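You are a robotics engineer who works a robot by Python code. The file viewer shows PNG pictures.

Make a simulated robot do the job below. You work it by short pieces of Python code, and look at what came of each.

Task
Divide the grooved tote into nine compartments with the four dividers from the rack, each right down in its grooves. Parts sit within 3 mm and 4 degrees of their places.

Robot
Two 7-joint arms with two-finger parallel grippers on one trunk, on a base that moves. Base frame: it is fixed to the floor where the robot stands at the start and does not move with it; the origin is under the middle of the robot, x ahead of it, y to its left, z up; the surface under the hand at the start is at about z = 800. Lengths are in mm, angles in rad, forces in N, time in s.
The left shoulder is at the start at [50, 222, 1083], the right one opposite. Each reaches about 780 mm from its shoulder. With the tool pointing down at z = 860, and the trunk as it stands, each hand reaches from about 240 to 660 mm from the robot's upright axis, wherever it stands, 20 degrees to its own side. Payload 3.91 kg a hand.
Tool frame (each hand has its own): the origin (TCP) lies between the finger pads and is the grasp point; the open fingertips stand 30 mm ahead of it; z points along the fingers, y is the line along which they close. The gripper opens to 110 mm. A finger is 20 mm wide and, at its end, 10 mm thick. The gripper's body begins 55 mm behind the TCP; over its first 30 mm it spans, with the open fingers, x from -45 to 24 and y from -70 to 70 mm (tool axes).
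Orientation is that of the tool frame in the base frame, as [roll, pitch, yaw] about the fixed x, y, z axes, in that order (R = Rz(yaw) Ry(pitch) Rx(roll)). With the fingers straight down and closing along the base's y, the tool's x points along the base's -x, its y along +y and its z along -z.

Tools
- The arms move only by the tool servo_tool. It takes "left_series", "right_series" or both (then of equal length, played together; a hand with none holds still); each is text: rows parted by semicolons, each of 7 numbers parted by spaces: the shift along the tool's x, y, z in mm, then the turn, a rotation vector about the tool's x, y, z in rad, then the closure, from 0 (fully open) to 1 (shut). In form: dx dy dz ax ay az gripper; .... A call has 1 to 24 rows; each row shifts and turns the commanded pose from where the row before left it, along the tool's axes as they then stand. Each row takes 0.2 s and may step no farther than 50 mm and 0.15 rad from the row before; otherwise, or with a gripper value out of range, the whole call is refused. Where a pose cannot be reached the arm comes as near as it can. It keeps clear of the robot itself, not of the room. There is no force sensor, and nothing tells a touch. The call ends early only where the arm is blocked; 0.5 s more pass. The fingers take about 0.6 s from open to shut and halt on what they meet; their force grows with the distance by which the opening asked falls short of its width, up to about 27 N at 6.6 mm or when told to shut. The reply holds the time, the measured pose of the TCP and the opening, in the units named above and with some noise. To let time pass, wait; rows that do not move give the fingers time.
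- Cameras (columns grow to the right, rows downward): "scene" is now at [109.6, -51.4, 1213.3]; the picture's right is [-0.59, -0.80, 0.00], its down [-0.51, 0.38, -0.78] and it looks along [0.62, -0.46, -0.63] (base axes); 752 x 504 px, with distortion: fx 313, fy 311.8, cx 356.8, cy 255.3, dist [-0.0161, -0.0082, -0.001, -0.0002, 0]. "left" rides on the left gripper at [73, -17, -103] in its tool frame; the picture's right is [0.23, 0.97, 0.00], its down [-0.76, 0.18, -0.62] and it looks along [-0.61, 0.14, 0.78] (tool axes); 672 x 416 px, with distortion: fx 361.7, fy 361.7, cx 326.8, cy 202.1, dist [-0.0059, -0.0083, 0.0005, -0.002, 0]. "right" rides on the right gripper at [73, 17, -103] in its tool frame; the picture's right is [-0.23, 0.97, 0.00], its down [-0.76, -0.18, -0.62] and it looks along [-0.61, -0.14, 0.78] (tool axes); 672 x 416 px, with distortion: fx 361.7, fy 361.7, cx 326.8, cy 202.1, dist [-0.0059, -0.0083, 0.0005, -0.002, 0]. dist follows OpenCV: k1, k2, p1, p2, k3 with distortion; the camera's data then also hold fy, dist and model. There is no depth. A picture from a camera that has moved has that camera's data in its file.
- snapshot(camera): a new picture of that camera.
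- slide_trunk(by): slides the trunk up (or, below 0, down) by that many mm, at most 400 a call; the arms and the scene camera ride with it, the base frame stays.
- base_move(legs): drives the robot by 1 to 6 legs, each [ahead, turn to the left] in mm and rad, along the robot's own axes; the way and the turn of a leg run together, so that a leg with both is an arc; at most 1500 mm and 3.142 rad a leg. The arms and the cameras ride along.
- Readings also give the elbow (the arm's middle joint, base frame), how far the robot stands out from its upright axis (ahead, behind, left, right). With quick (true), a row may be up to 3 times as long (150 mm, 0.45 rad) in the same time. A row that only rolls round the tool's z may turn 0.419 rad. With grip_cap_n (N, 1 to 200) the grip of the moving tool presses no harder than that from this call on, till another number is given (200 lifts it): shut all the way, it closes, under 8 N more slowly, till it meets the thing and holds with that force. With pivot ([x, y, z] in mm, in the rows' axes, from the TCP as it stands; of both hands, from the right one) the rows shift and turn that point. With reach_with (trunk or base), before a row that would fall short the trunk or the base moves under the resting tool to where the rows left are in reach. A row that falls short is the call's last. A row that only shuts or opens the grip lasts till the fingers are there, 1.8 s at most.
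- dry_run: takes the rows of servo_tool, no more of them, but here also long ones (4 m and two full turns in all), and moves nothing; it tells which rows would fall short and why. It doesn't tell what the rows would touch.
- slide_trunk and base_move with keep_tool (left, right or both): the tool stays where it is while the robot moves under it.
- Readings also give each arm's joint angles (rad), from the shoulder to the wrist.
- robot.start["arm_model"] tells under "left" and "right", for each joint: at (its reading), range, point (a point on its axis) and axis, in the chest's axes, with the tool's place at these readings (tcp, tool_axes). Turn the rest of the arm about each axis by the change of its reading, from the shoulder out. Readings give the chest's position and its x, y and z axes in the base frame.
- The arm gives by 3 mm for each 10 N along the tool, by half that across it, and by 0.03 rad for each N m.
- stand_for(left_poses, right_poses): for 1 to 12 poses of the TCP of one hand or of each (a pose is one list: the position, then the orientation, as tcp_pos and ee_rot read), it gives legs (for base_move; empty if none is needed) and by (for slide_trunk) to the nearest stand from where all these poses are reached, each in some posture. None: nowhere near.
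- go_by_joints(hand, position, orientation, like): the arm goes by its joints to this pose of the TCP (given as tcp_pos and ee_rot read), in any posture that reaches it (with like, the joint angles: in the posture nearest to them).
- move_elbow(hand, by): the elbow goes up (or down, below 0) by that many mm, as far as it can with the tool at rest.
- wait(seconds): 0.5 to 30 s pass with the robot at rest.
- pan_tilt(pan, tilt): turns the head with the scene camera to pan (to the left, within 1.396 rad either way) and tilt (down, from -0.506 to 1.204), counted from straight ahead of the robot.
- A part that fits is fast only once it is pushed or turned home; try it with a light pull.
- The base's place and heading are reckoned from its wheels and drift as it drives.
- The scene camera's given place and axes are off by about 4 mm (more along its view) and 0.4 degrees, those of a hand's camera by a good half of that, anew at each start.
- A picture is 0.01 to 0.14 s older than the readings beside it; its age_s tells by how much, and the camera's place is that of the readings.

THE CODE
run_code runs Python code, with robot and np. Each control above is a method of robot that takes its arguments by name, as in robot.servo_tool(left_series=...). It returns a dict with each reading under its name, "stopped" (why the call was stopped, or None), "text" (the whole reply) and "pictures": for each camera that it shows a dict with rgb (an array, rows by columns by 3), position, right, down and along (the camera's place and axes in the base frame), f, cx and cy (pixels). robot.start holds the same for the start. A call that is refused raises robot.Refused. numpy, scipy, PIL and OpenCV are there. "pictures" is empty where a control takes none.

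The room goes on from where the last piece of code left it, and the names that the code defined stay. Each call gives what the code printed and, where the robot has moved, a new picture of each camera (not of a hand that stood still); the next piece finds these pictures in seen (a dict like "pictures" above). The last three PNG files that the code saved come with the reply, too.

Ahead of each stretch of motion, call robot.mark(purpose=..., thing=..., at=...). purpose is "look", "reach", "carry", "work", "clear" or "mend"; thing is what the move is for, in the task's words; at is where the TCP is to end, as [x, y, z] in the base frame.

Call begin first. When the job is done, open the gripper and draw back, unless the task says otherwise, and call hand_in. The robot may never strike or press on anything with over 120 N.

Request:
begin()

```text
The code runs in /workdir/runs/start0.
time_s: 0.0
left_tcp_pos: [337.9, -50.1, 1131.9]
left_ee_rot: [3.141, 0.0, 3.14]
left_opening: 110.0
left_joint angles: [2.025, 0.056, -1.279, 1.466, 2.016, -1.902, 1.555]
left_elbow: [315.9, 221.0, 1217.9]
right_tcp_pos: [283.4, -403.5, 1077.3]
right_ee_rot: [3.141, 0.0, 3.141]
right_opening: 110.0
right_joint angles: [0.387, 1.766, 0.159, 2.007, -1.143, 1.974, -2.641]
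right_elbow: [45.5, -512.2, 1147.0]
trunk travel left (down, up): [-325.0, 157.0]
robot x, y, heading: [-1.7, -0.3, 0.004]
stands out: [391.0, 293.0, 293.0, 580.0]
chest position: [-0.2, 0.0, 1082.7]
chest axes: [[1.0, 0.0, 0.0], [0.0, 1.0, 0.0], [0.0, 0.0, 1.0]]
head pan, tilt: [-0.637, 0.684]
at 0 s; pictures: scene, right, left
```

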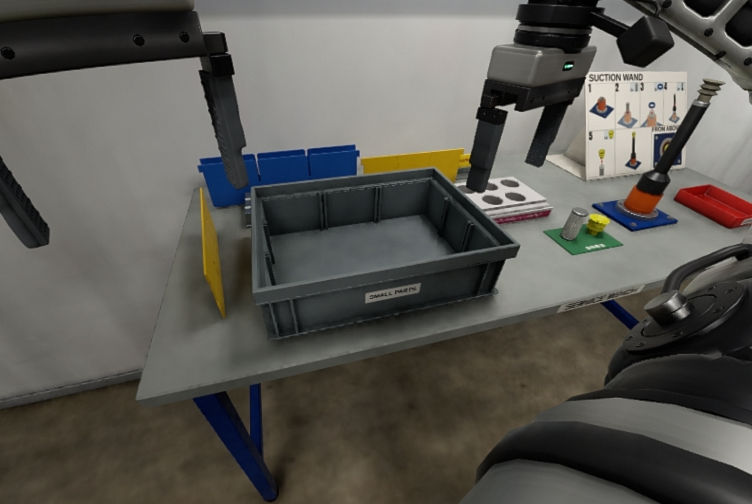

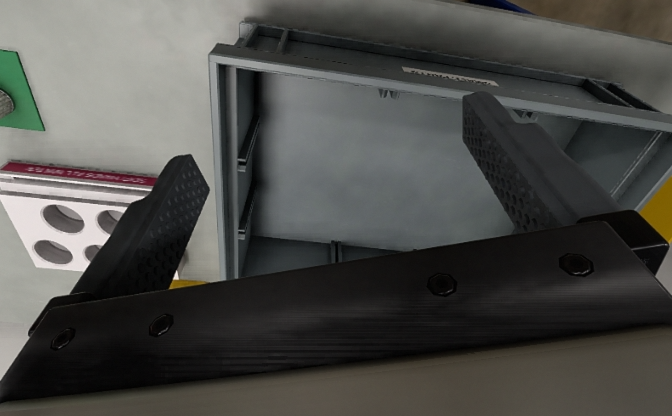

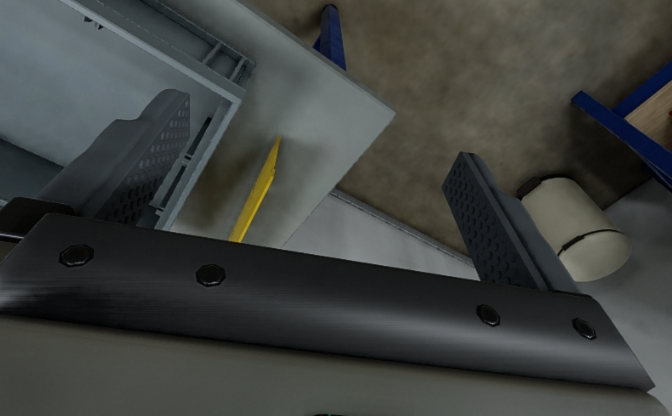

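```python
import cv2, numpy as np
from PIL import Image
print(robot.start.keys())
P=robot.start['pictures']
for k,v in P.items():
    print(k,{a:(b if a!='rgb' else b.shape) for a,b in v.items()})
print(robot.start['arm_model'])
print(robot.start['text'])
def crop(img,x0,y0,x1,y1,s,name):
    c=img[y0:y1,x0:x1]
    c=cv2.resize(c,None,fx=s,fy=s,interpolation=cv2.INTER_CUBIC)
    Image.fromarray(c).save(name)
crop(P['scene']['rgb'],170,120,540,360,4,'a.png')
```

```text
dict_keys(['stopped', 'text', 'time_s', 'left_tcp_pos', 'left_ee_rot', 'left_opening', 'left_joint angles', 'left_elbow', 'right_tcp_pos', 'right_ee_rot', 'right_opening', 'right_joint angles', 'right_elbow', 'trunk travel left (down, up)', 'robot x, y, heading', 'stands out', 'chest position', 'chest axes', 'head pan, tilt', 'pictures', 'arm_model'])
scene {'position': array([ 109.6,  -51.4, 1213.3]), 'right': array([-0.5942, -0.8043,  0.    ]), 'down': array([-0.5082,  0.3754, -0.7751]), 'along': array([ 0.6234, -0.4606, -0.6318]), 'f': 313.0, 'cx': 356.8, 'cy': 255.3, 'fy': 311.8, 'dist': array([-0.0161, -0.0082, -0.001 , -0.0002,  0.    ]), 'model': 'radial', 'age_s': 0.04, 'rgb': (504, 752, 3)}
right {'position': array([ 210. , -387.4, 1179.9]), 'right': array([0.2265, 0.974 , 0.001 ]), 'down': array([ 0.763 , -0.1781,  0.6214]), 'along': array([ 0.6055, -0.1399, -0.7834]), 'f': 361.7, 'cx': 326.8, 'cy': 202.1, 'fy': 361.7, 'dist': array([-0.0059, -0.0083,  0.0005, -0.002 ,  0.    ]), 'model': 'radial', 'age_s': 0.018, 'rgb': (416, 672, 3)}
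left {'position': array([ 266.1,  -66.5, 1233.4]), 'right': array([-2.272e-01,  9.738e-01, -6.000e-04]), 'down': array([0.7612, 0.1779, 0.6236]), 'along': array([ 0.6074,  0.1413, -0.7817]), 'f': 361.7, 'cx': 326.8, 'cy': 202.1, 'fy': 361.7, 'dist': array([-0.0059, -0.0083,  0.0005, -0.002 ,  0.    ]), 'model': 'radial', 'age_s': 0.026, 'rgb': (416, 672, 3)}
{'left': {'at': [2.02528, 0.0555, -1.27968, 1.46695, 2.01533, -1.90189, 1.55474], 'range': [[-1.15192, 2.96706], [-0.40143, 2.56563], [-2.56563, 2.56563], [0.03491, 2.51327], [-2.86234, 2.86234], [-2.00713, 2.00713], [-3.00197, 3.00197]], 'point': [[50.0, 157.8, 0.0], [50.0, 222.2, 0.0], [130.1, 227.2, 39.1], [315.4, 219.6, 136.1], [334.8, 135.6, 174.2], [337.8, -49.6, 237.9], [337.8, -49.6, 182.9]], 'axis': [[0.0, -1.0, 0.0], [-0.439, 0.0, 0.8985], [-0.8971, -0.0555, -0.4383], [0.4348, -0.2866, -0.8537], [-0.0152, 0.9455, -0.3252], [-0.9999, -0.0161, -0.0001], [-0.0001, 0.0001, 1.0]], 'slides': [False, False, False, False, False, False, False], 'tcp': [337.8, -49.6, 47.9], 'tool_axes': [[-1.0, 0.0, -0.0001], [0.0, 1.0, -0.0001], [0.0001, -0.0001, -1.0]]}, 'right': {'at': [0.38694, 1.7661, 0.1597, 2.00643, -1.14337, 1.97432, -2.64121], 'range': [[-1.15192, 2.96706], [-0.40143, 2.56563], [-2.56563, 2.56563], [0.03491, 2.51327], [-2.86234, 2.86234], [-2.00713, 2.00713], [-3.00197, 3.00197]], 'point': [[50.0, -157.8, 0.0], [50.0, -222.2, 0.0], [43.5, -309.8, 16.0], [45.3, -513.6, 63.8], [125.5, -490.4, 107.7], [283.5, -403.8, 184.6], [283.5, -403.8, 129.6]], 'axis': [[0.0, -1.0, 0.0], [-0.9261, 0.0, -0.3773], [-0.0732, -0.981, 0.1798], [-0.5126, 0.1916, 0.837], [0.8065, 0.4419, 0.3928], [-0.4806, 0.877, 0.0001], [0.0001, 0.0001, -1.0]], 'slides': [False, False, False, False, False, False, False], 'tcp': [283.5, -403.8,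 -5.4], 'tool_axes': [[-1.0, -0.0009, -0.0001], [-0.0009, 1.0, 0.0001], [0.0001, 0.0001, -1.0]]}}
time_s: 0.0
left_tcp_pos: [337.9, -50.1, 1131.9]
left_ee_rot: [3.141, 0.0, 3.14]
left_opening: 110.0
left_joint angles: [2.025, 0.056, -1.279, 1.466, 2.016, -1.902, 1.555]
left_elbow: [315.9, 221.0, 1217.9]
right_tcp_pos: [283.4, -403.5, 1077.3]
right_ee_rot: [3.141, 0.0, 3.141]
right_opening: 110.0
right_joint angles: [0.387, 1.766, 0.159, 2.007, -1.143, 1.974, -2.641]
right_elbow: [45.5, -512.2, 1147.0]
trunk travel left (down, up): [-325.0, 157.0]
robot x, y, heading: [-1.7, -0.3, 0.004]
stands out: [391.0, 293.0, 293.0, 580.0]
chest position: [-0.2, 0.0, 1082.7]
chest axes: [[1.0, 0.0, 0.0], [0.0, 1.0, 0.0], [0.0, 0.0, 1.0]]
head pan, tilt: [-0.637, 0.684]
at 0 s; pictures: a.png
```

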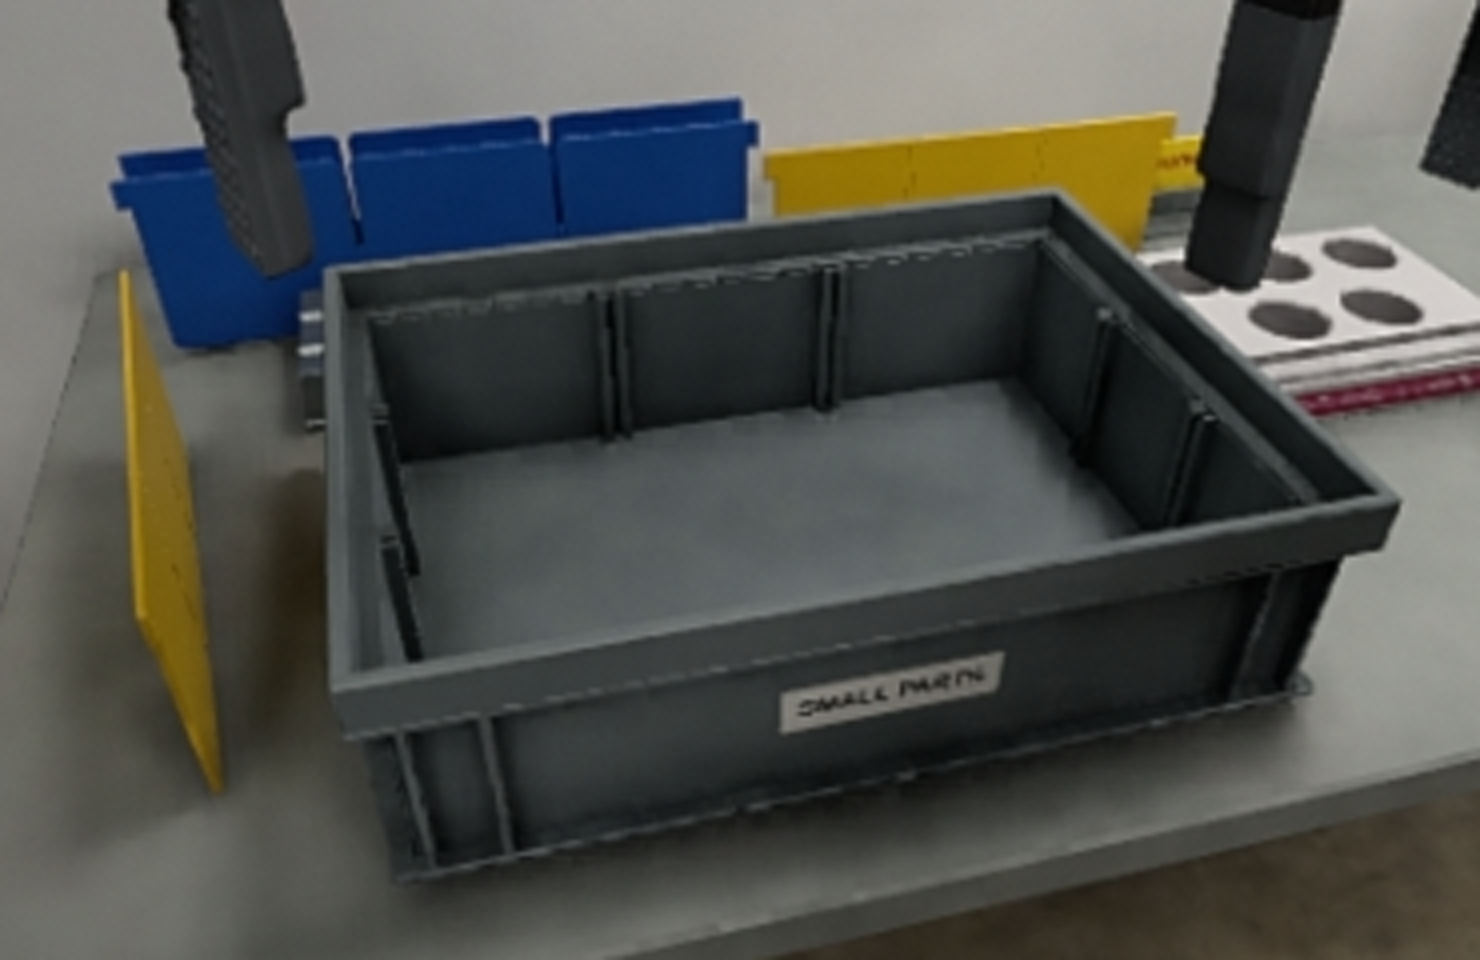

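```python
def snap(c):
    r=robot.snapshot(camera=c); return r['pictures'][c]
def ray(p,u,v):
    K=np.array([[p['f'],0,p['cx']],[0,p.get('fy',p['f']),p['cy']],[0,0,1.]])
    n=cv2.undistortPoints(np.array([[[u,v]]],float),K,np.array(p['dist'],float))[0,0]
    d=p['right']*n[0]+p['down']*n[1]+p['along']
    return np.array(p['position'],float),d/np.linalg.norm(d)
def onz(p,u,v,z):
    o,d=ray(p,u,v); return o+d*(z-o[2])/d[2]
def proj(p,X):
    X=np.atleast_2d(np.array(X,float))-p['position']
    c=np.stack([X@p['right'],X@p['down'],X@p['along']],1)
    K=np.array([[p['f'],0,p['cx']],[0,p.get('fy',p['f']),p['cy']],[0,0,1.]])
    uv,_=cv2.projectPoints(c,np.zeros(3),np.zeros(3),K,np.array(p['dist'],float))
    return uv[:,0]
def tri(*obs):
    A=np.zeros((3,3));b=np.zeros(3);L=[]
    for p,u,v in obs:
        o,d=ray(p,u,v);M=np.eye(3)-np.outer(d,d);A+=M;b+=M@o;L.append((o,M))
    X=np.linalg.solve(A,b)
    return X,[round(float(np.linalg.norm(M@(X-o))),1) for o,M in L]
np.set_printoptions(precision=2,suppress=True,linewidth=150)
def crop(img,x0,y0,x1,y1,s,name,gain=1.0,grid=10,gamma=1.0):
    c=img[y0:y1,x0:x1].astype(np.float32)
    c=255*np.clip(c*gain/255,0,1)**gamma
    c=cv2.resize(c,None,fx=s,fy=s,interpolation=cv2.INTER_CUBIC)
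    c=np.clip(c,0,255).astype(np.uint8).copy()
    if grid:
        for x in range((x0//grid+1)*grid,x1,grid):
            X=int((x-x0+.5)*s); cv2.line(c,(X,0),(X,8),(255,0,255),1)
            if x%(2*grid)==0: cv2.putText(c,str(x),(X-12,20),cv2.FONT_HERSHEY_SIMPLEX,0.4,(255,0,255),1)
        for y in range((y0//grid+1)*grid,y1,grid):
            Y=int((y-y0+.5)*s); cv2.line(c,(0,Y),(8,Y),(255,0,255),1)
            if y%(2*grid)==0: cv2.putText(c,str(y),(10,Y+4),cv2.FONT_HERSHEY_SIMPLEX,0.4,(255,0,255),1)
    Image.fromarray(c).save(name)
S0=snap('scene');L0=snap('left');R0=snap('right')
crop(S0['rgb'],170,130,330,340,6,'a.png',gamma=0.7)
crop(S0['rgb'],320,120,520,240,7,'b.png',gamma=0.7)
crop(L0['rgb'],100,0,400,260,4,'c.png',gamma=0.7)
```

```text
at 0 s; pictures: a.png, b.png, c.png
```

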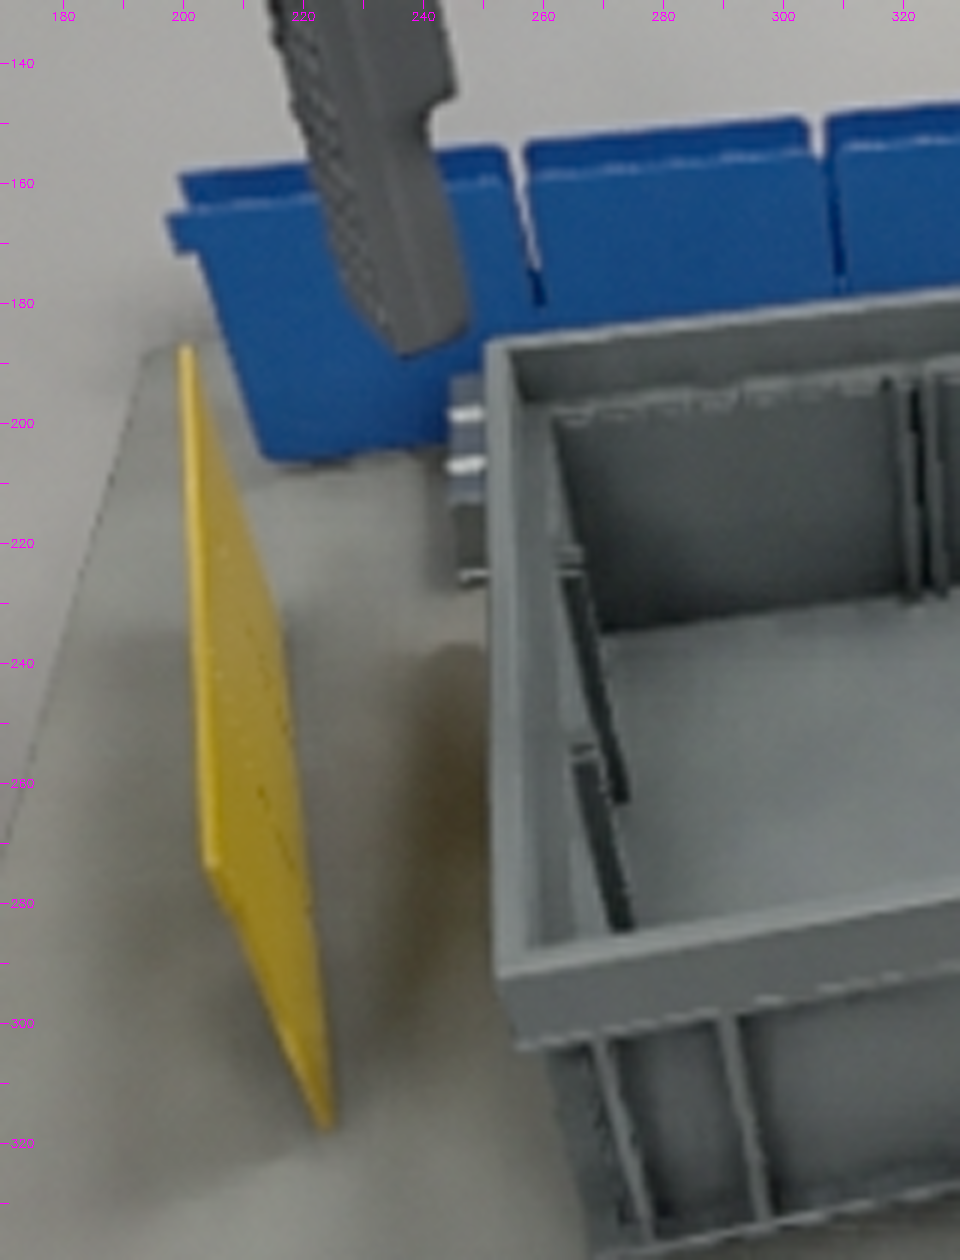

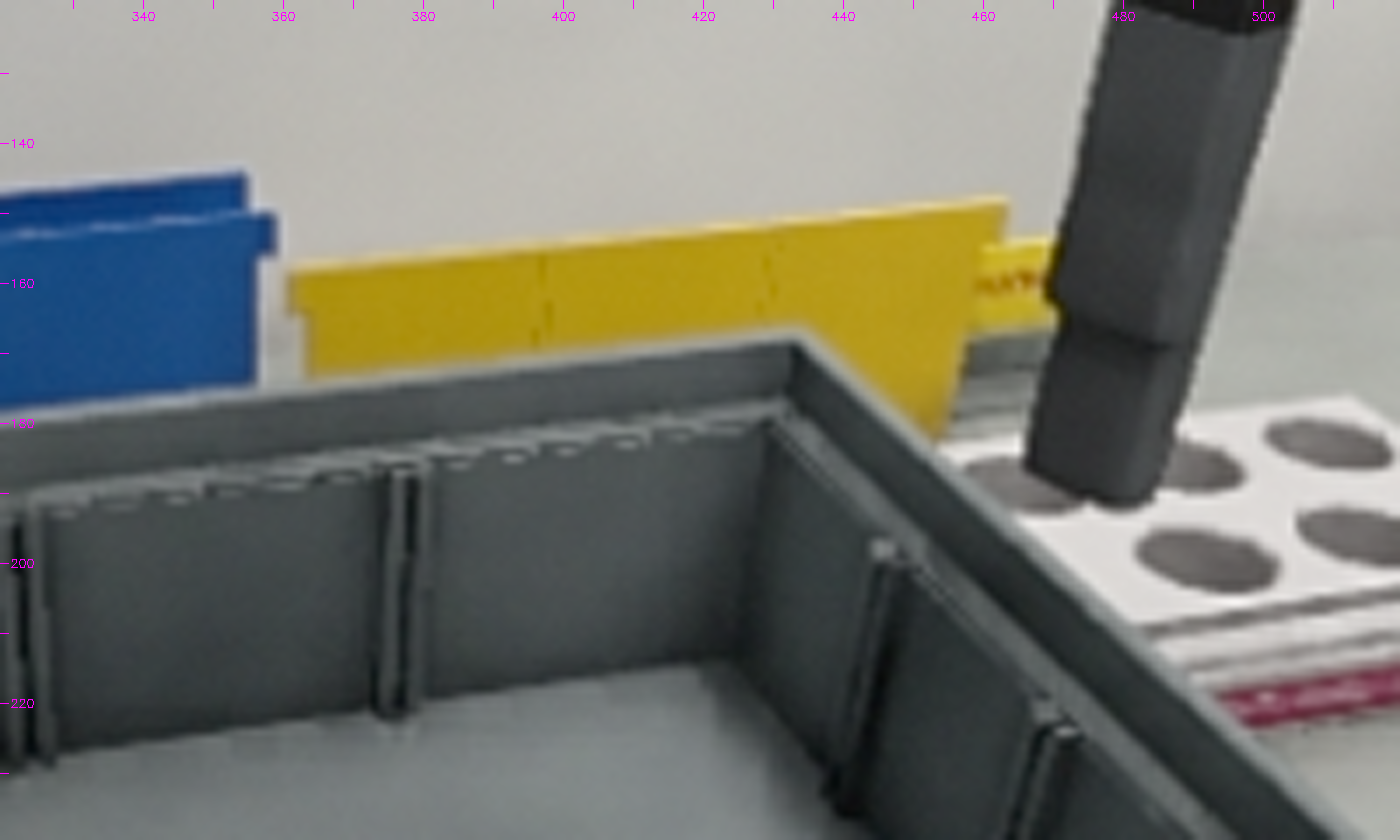

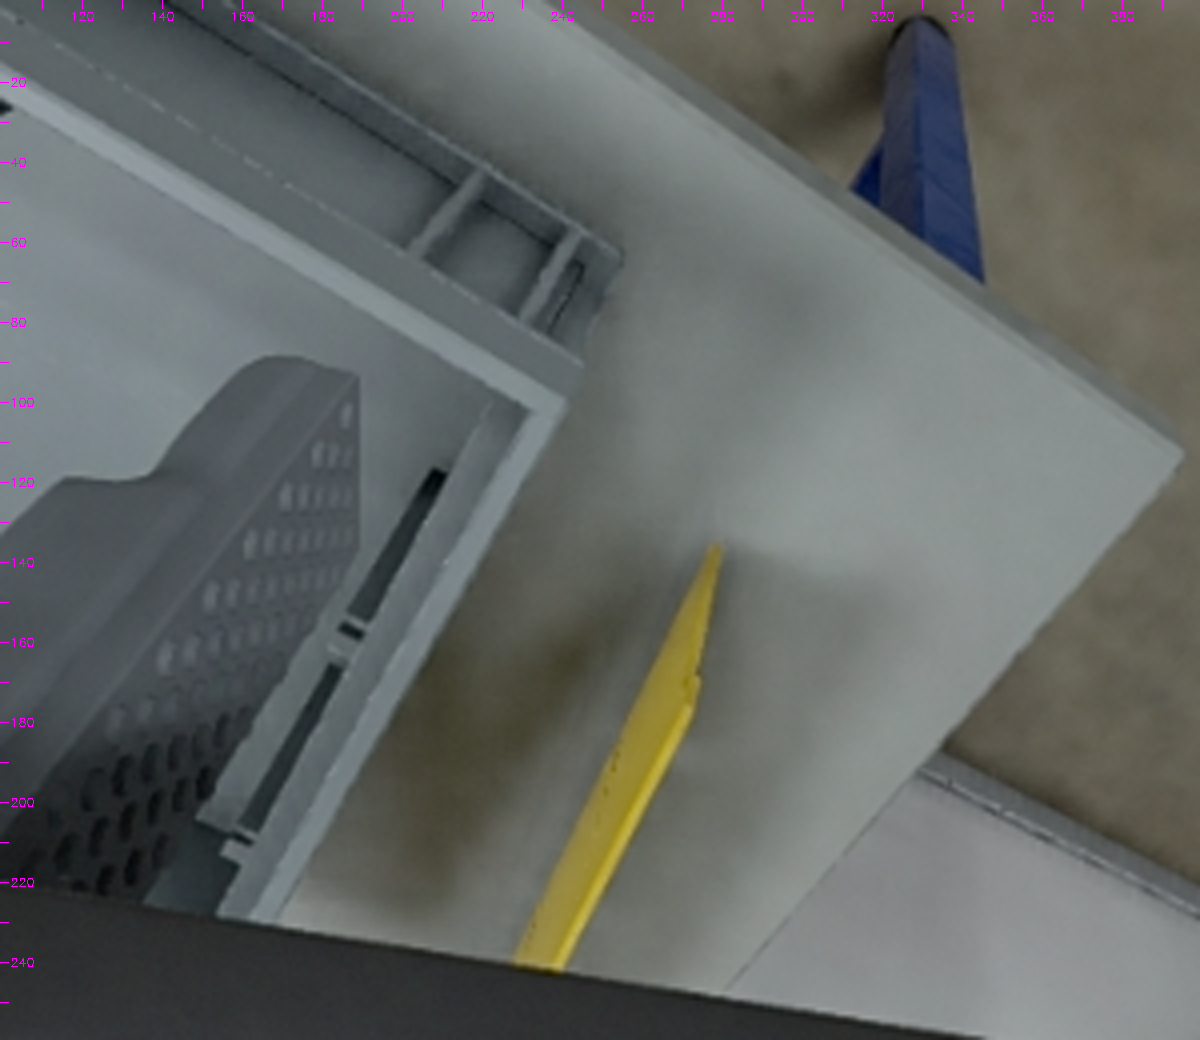

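```python
print('y bot',tri((S0,223.7,318),(L0,278.5,135.5)))
print('y top',tri((S0,204.5,274),(L0,271,176)))
print('tote NL rim',tri((S0,252,292.5),(L0,241,99.5)))
print('table corner',tri((S0,136.5,400),(L0,395,113)))
print('tote NR rim',tri((S0,520,245),(R0,209,54)))
crop(R0['rgb'],170,0,420,290,4,'a.png',gamma=0.7)
crop(R0['rgb'],400,0,672,290,4,'b.png',gamma=0.7)
crop(S0['rgb'],420,160,600,320,6,'c.png',gamma=0.7)
```

```text
y bot (array([495.72, -74.18, 819.96]), [2.2, 2.2])
y top (array([486.62, -72.6 , 923.38]), [2.0, 2.0])
tote NL rim (array([ 406.72, -109.47,  930.77]), [1.2, 1.2])
table corner (array([438.28,  64.88, 806.53]), [2.8, 2.8])
tote NR rim (array([ 266.18, -482.59,  921.24]), [1.7, 1.7])
at 0 s; pictures: a.png, b.png, c.png
```

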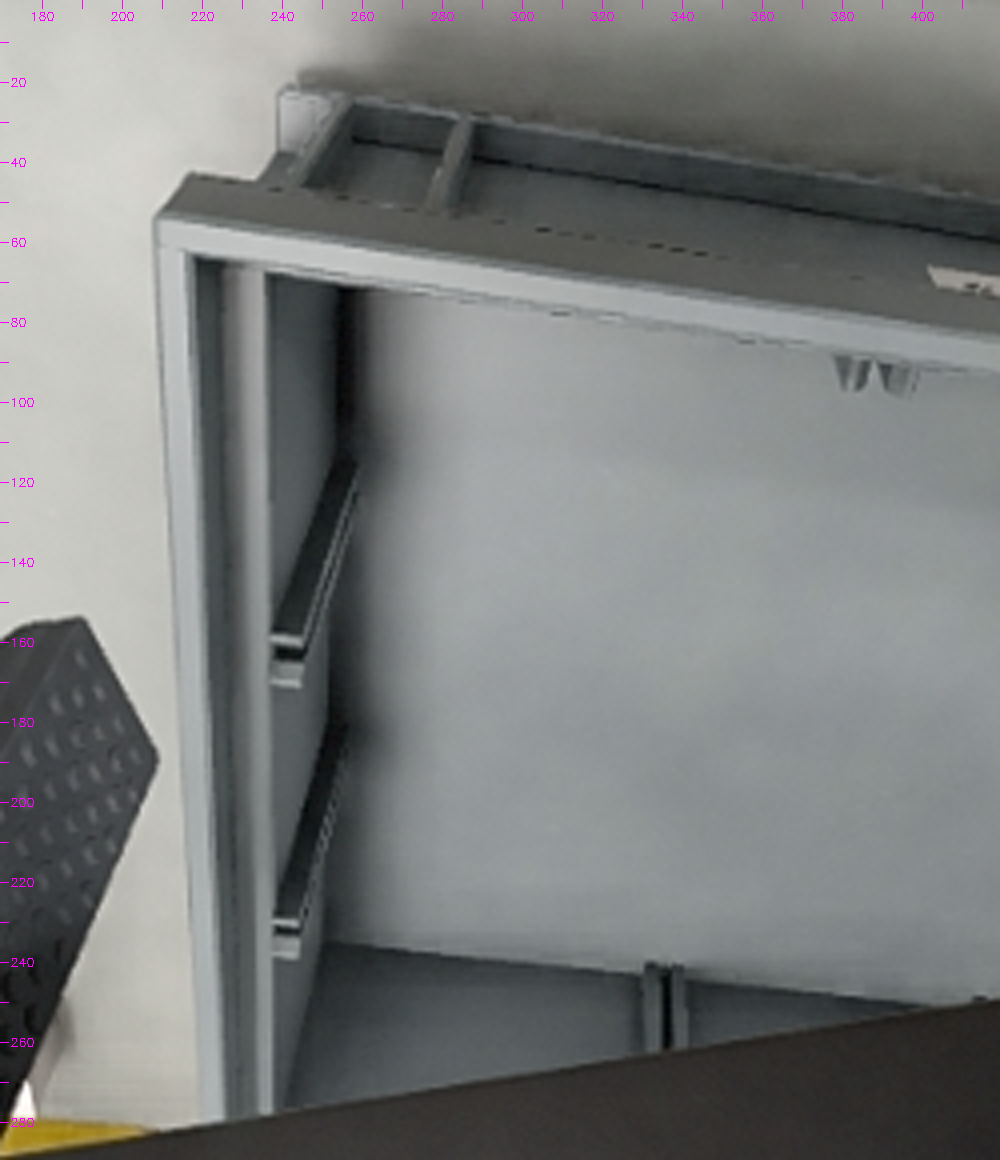

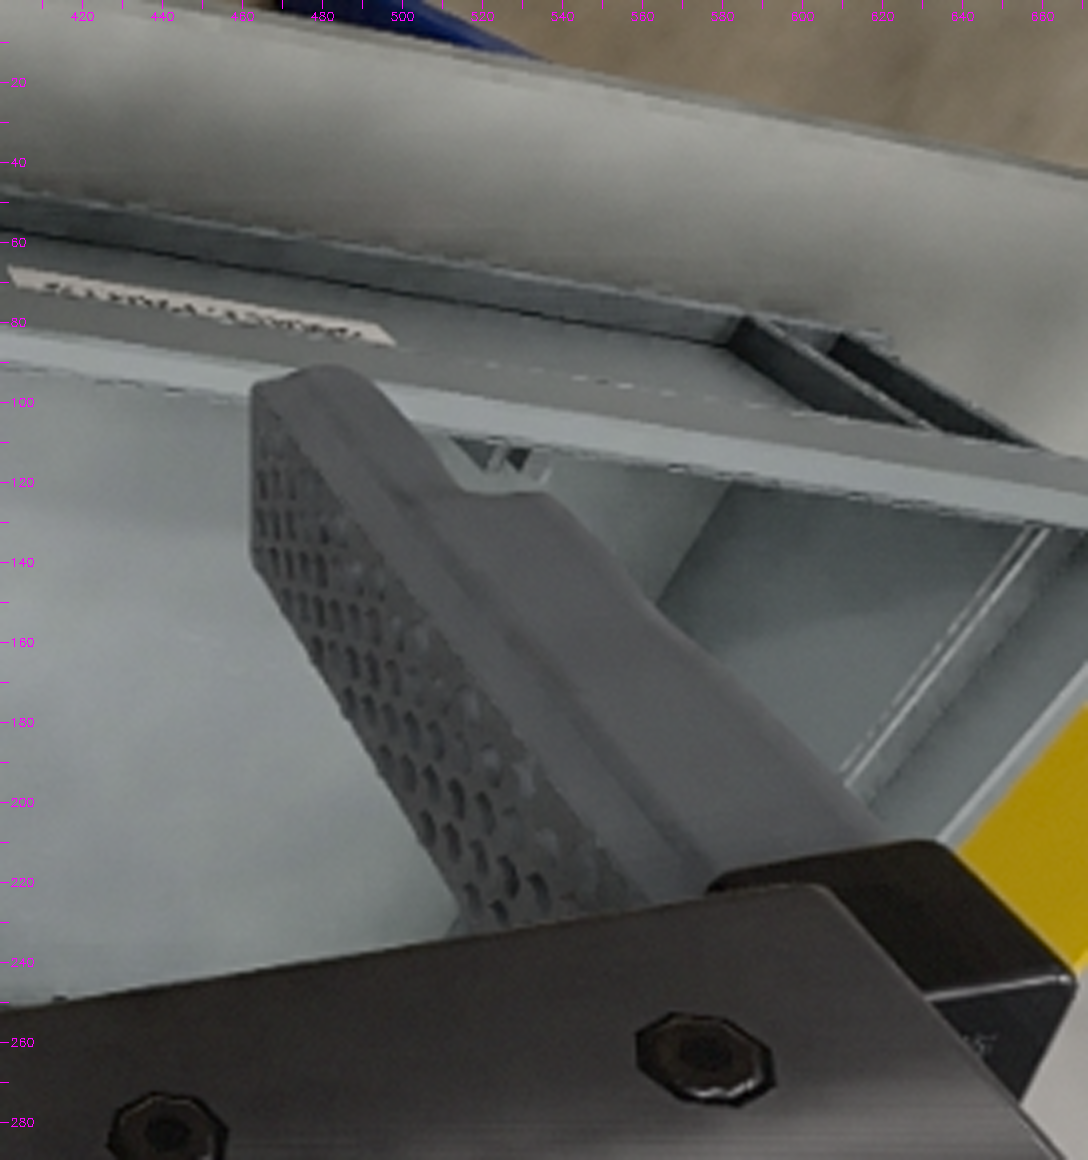

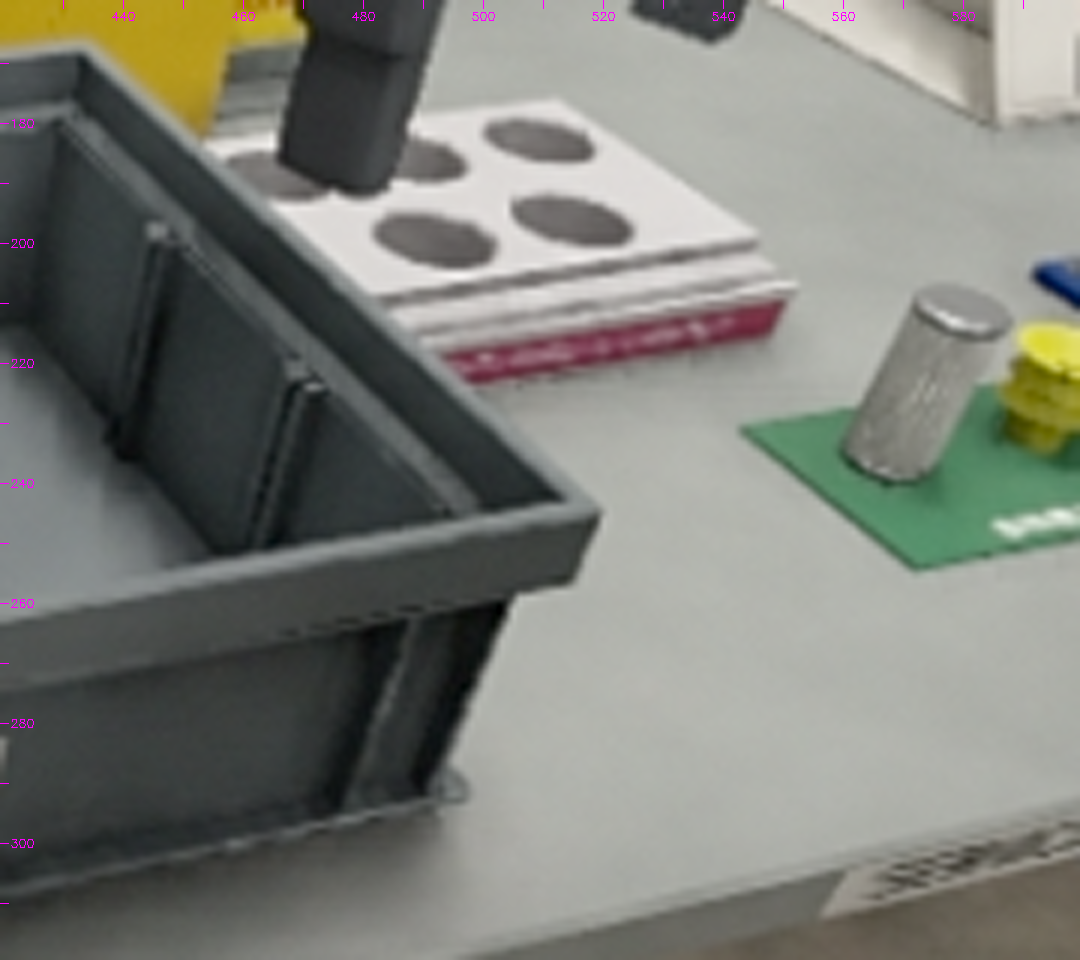

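```python
for z in (920,):
    C=[onz(S0,*uv,z) for uv in [(252,292.5),(520,245),(434,166),(250.3,186)]]
    for i in range(4):
        d=C[(i+1)%4]-C[i];print(C[i],np.linalg.norm(d),np.degrees(np.arctan2(d[1],d[0])))
print('R',onz(R0,209,54,920),'L',onz(L0,241,99.5,920))
print('table',onz(S0,136.5,400,800),onz(S0,640,283,800),onz(S0,193,188,800),onz(L0,395,113,800))
print('yellow bottom',onz(S0,223.7,318,800),onz(L0,278.5,135.5,800),onz(S0,217,237,800))
for z in (890,900,910,920):
    print(z,'yel top',onz(S0,204.5,274,z),onz(L0,271,176,z),onz(S0,200.3,187,z))
    print(z,'blue',onz(S0,197,165.3,z),onz(S0,359,150,z),onz(S0,199,158.5,z),onz(S0,354.7,144.3,z))
    print(z,'yel2',onz(S0,360.5,158.3,z),onz(S0,463.5,148,z))
print(onz(S0,214,206.5,800),onz(S0,214,206.5,805))
```

```text
[ 418.03 -110.4   920.  ] 402.5283036654136 -111.7915054629892
[ 268.6  -484.17  920.  ] 309.57270181087404 -22.140758286779086
[ 555.34 -600.84  920.  ] 407.3285260183983 67.77926151436586
[ 709.38 -223.76  920.  ] 312.6319026653163 158.74030685229968
R [ 264.76 -483.48  920.  ] L [ 411.66 -112.27  920.  ]
table [444.3   69.75 800.  ] [ 125.98 -739.07  800.  ] [1041.76 -157.25  800.  ] [440.53  63.88 800.  ]
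yellow bottom [515.5  -73.03 800.  ] [506.64 -76.84 800.  ] [ 757.75 -137.56  800.  ]
890 yel top [530.24 -72.78 890.  ] [510.17 -75.5  890.  ] [ 833.87 -148.81  890.  ]
890 blue [ 964.14 -175.7   890.  ] [ 801.15 -570.    890.  ] [1007.55 -192.21  890.  ] [ 844.74 -586.96  890.  ]
890 yel2 [ 750.88 -537.39  890.  ] [ 638.12 -819.51  890.  ]
900 yel top [517.23 -72.12 900.  ] [503.06 -75.23 900.  ] [ 811.47 -145.8   900.  ]
900 blue [ 937.71 -171.85  900.  ] [ 779.76 -553.96  900.  ] [ 979.77 -187.85  900.  ] [ 822.  -570.4  900. ]
900 yel2 [ 731.04 -522.36  900.  ] [ 621.78 -795.76  900.  ]
910 yel top [504.22 -71.46 910.  ] [495.96 -74.97 910.  ] [ 789.07 -142.79  910.  ]
910 blue [ 911.27 -168.01  910.  ] [ 758.37 -537.92  910.  ] [ 952.   -183.49  910.  ] [ 799.26 -553.83  910.  ]
910 yel2 [ 711.21 -507.33  910.  ] [ 605.43 -772.    910.  ]
920 yel top [491.21 -70.8  920.  ] [488.85 -74.71 920.  ] [ 766.66 -139.78  920.  ]
920 blue [ 884.84 -164.16  920.  ] [ 736.98 -521.88  920.  ] [ 924.22 -179.14  920.  ] [ 776.52 -537.27  920.  ]
920 yel2 [ 691.37 -492.29  920.  ] [ 589.08 -748.24  920.  ]
[ 899.55 -173.88  800.  ] [ 890.  -172.4  805. ]
at 0 s; pictures: none, as the robot has not moved
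```

```python
robot.mark(purpose="look",thing="room between base and bench",at=[338,-50,1132])
r=robot.pan_tilt(pan=-0.37,tilt=1.15)
print(r['text'])
S1=snap('scene')
print({a:b for a,b in S1.items() if a!='rgb'})
crop(S1['rgb'],0,0,752,504,2,'a.png',gamma=0.6,grid=25)
```

```text
time_s: 1.3
left_tcp_pos: [337.9, -50.1, 1131.9]
left_ee_rot: [3.141, 0.0, 3.14]
left_opening: 110.0
left_joint angles: [2.025, 0.056, -1.279, 1.466, 2.016, -1.902, 1.555]
left_elbow: [315.9, 221.0, 1217.9]
right_tcp_pos: [283.4, -403.5, 1077.3]
right_ee_rot: [3.141, 0.0, 3.141]
right_opening: 110.0
right_joint angles: [0.387, 1.766, 0.159, 2.007, -1.143, 1.974, -2.641]
right_elbow: [45.5, -512.2, 1147.0]
trunk travel left (down, up): [-325.0, 157.0]
robot x, y, heading: [-1.7, -0.3, 0.004]
stands out: [391.0, 293.0, 293.0, 580.0]
chest position: [-0.2, 0.0, 1082.7]
chest axes: [[1.0, 0.0, 0.0], [0.0, 1.0, 0.0], [0.0, 0.0, 1.0]]
head pan, tilt: [-0.387, 1.121]
{'position': array([  97.6,  -23.5, 1180.3]), 'right': array([-0.38, -0.93,  0.  ]), 'down': array([-0.83,  0.34, -0.44]), 'along': array([ 0.4 , -0.16, -0.9 ]), 'f': 313.0, 'cx': 356.8, 'cy': 255.3, 'fy': 311.8, 'dist': array([-0.02, -0.01, -0.  , -0.  ,  0.  ]), 'model': 'radial', 'age_s': 0.032}
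at 1 s; pictures: scene, a.png
```

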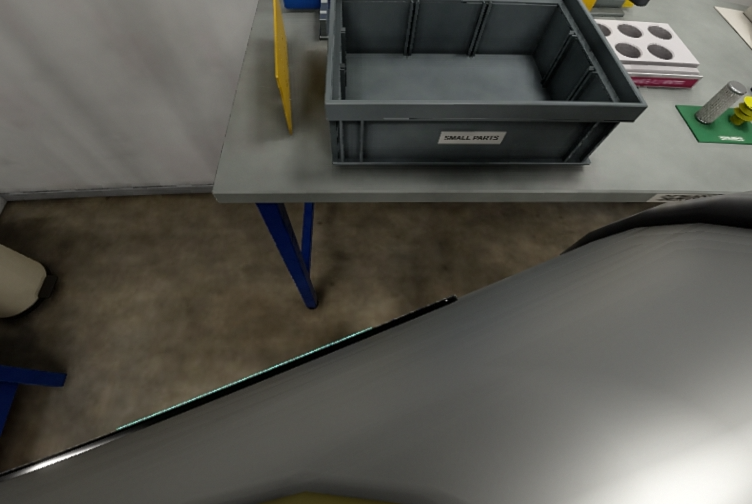

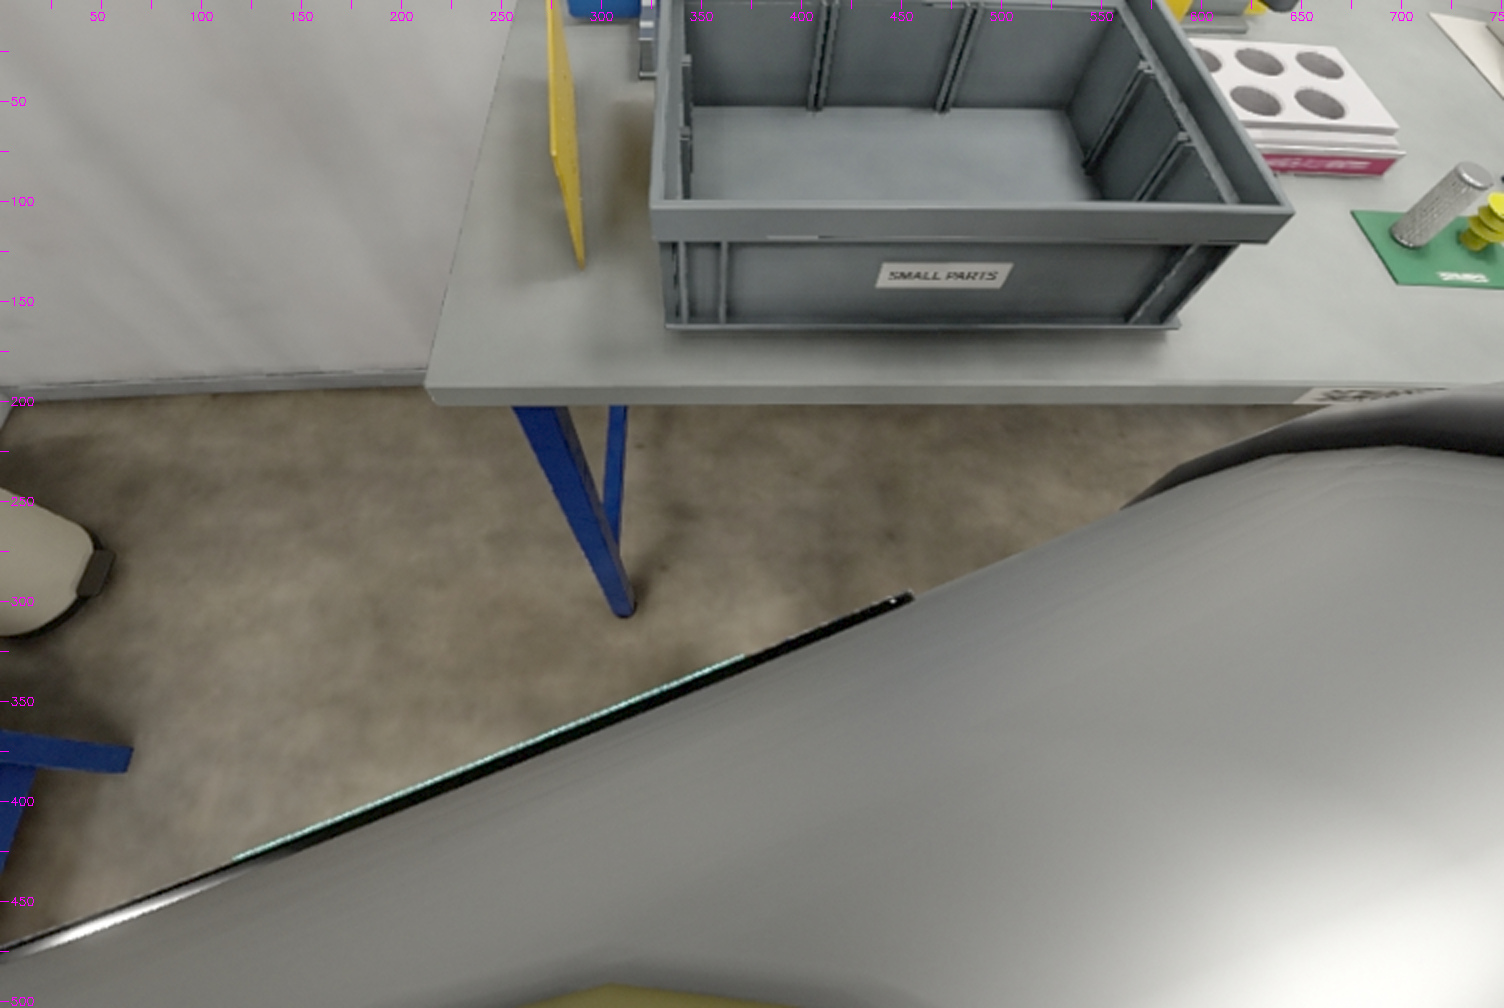

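```python
from scipy.spatial.transform import Rotation as Rot
from scipy.optimize import least_squares
AM=robot.start['arm_model']
def rodr(a,t):
    K=np.array([[0,-a[2],a[1]],[a[2],0,-a[0]],[-a[1],a[0],0]]);return np.eye(3)+np.sin(t)*K+(1-np.cos(t))*K@K
def fk(h,q,pts=False):
    m=AM[h];R=np.eye(3);t=np.zeros(3);P=[];A=[]
    for i in range(7):
        a=np.array(m['axis'][i]);a=a/np.linalg.norm(a);p=np.array(m['point'][i])
        P.append(R@p+t);A.append(R@a)
        Ri=rodr(a,q[i]-m['at'][i])
        t=t+R@(p-Ri@p);R=R@Ri
    X=R@np.array(m['tcp'])+t;Rt=R@np.array(m['tool_axes']).T
    return (X,Rt,np.array(P),np.array(A)) if pts else (X,Rt)
for h in ('left','right'):
    p=np.array(AM[h]['point']);print(h,np.linalg.norm(p[3]-p[1]),np.linalg.norm(p[5]-p[3]),np.linalg.norm(p[5]-p[1]))
    for q4 in (0.035,0.3,0.5,0.8,2.3,2.51):
        q=np.array(AM[h]['at']);q[3]=q4;X,Rt,Pp,A=fk(h,q,True);print(q4,np.linalg.norm(Pp[5]-Pp[1]))
TH=np.radians(-21.6);U=np.array([np.cos(TH),np.sin(TH),0]);W=np.array([-np.sin(TH),np.cos(TH),0]);Z=np.array([0,0,1.])
def uw(X):X=np.array(X);return np.array([X@U,X@W,X[2]])
def xy(u,w,z):return U*u+W*w+Z*z
print('foot',uw(onz(S1,311,308,0)),uw(onz(S0,271,500,0)))
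print('edge',uw(onz(S1,212,192,800)),uw(onz(S1,640,190,800)))
print('chest edge', [onz(S1,*uv,z) for uv in [(455,296),(115,428)] for z in (1120,1080,1000)])
print('other bench',uw(onz(S1,65,375,0)),'bin',uw(onz(S1,55,285,0)))
```

```text
left 298.2735824708584 288.67566575657185 461.8446600319203
0.035 586.1930960531424
0.3 584.9906067783628
0.5 577.2864732666121
0.8 554.9581463479423
2.3 275.8810075705287
2.51 220.107177178398
right 298.3395548699502 288.7696659969672 348.6803263735997
0.035 586.3571328912293
0.3 585.1431469423
0.5 577.4285420528149
0.8 555.0818641644627
2.3 275.88093346281045
2.51 220.08786921680638
foot [444.06 187.85   0.  ] [443.25 186.62   0.  ]
edge [391.54 228.53 800.  ] [ 389.92 -424.42  800.  ]
chest edge [array([ 108.61,  -49.4 , 1120.  ]), array([ 115.91,  -66.58, 1080.  ]), array([ 130.52, -100.94, 1000.  ]), array([ 109.6 ,   16.49, 1120.  ]), array([ 117.57,   43.01, 1080.  ]), array([ 133.49,   96.06, 1000.  ])]
other bench [ 197.71 1067.41    0.  ] bin [ 546.38 1244.79    0.  ]
at 1 s; pictures: none, as the robot has not moved
```

```python
crop(S1['rgb'],255,0,375,175,7,'a.png',gamma=0.7)
crop(S1['rgb'],520,0,670,175,7,'b.png',gamma=0.7)
crop(S0['rgb'],185,135,275,235,11,'c.png',gamma=0.7)
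```

```text
at 1 s; pictures: a.png, b.png, c.png
```

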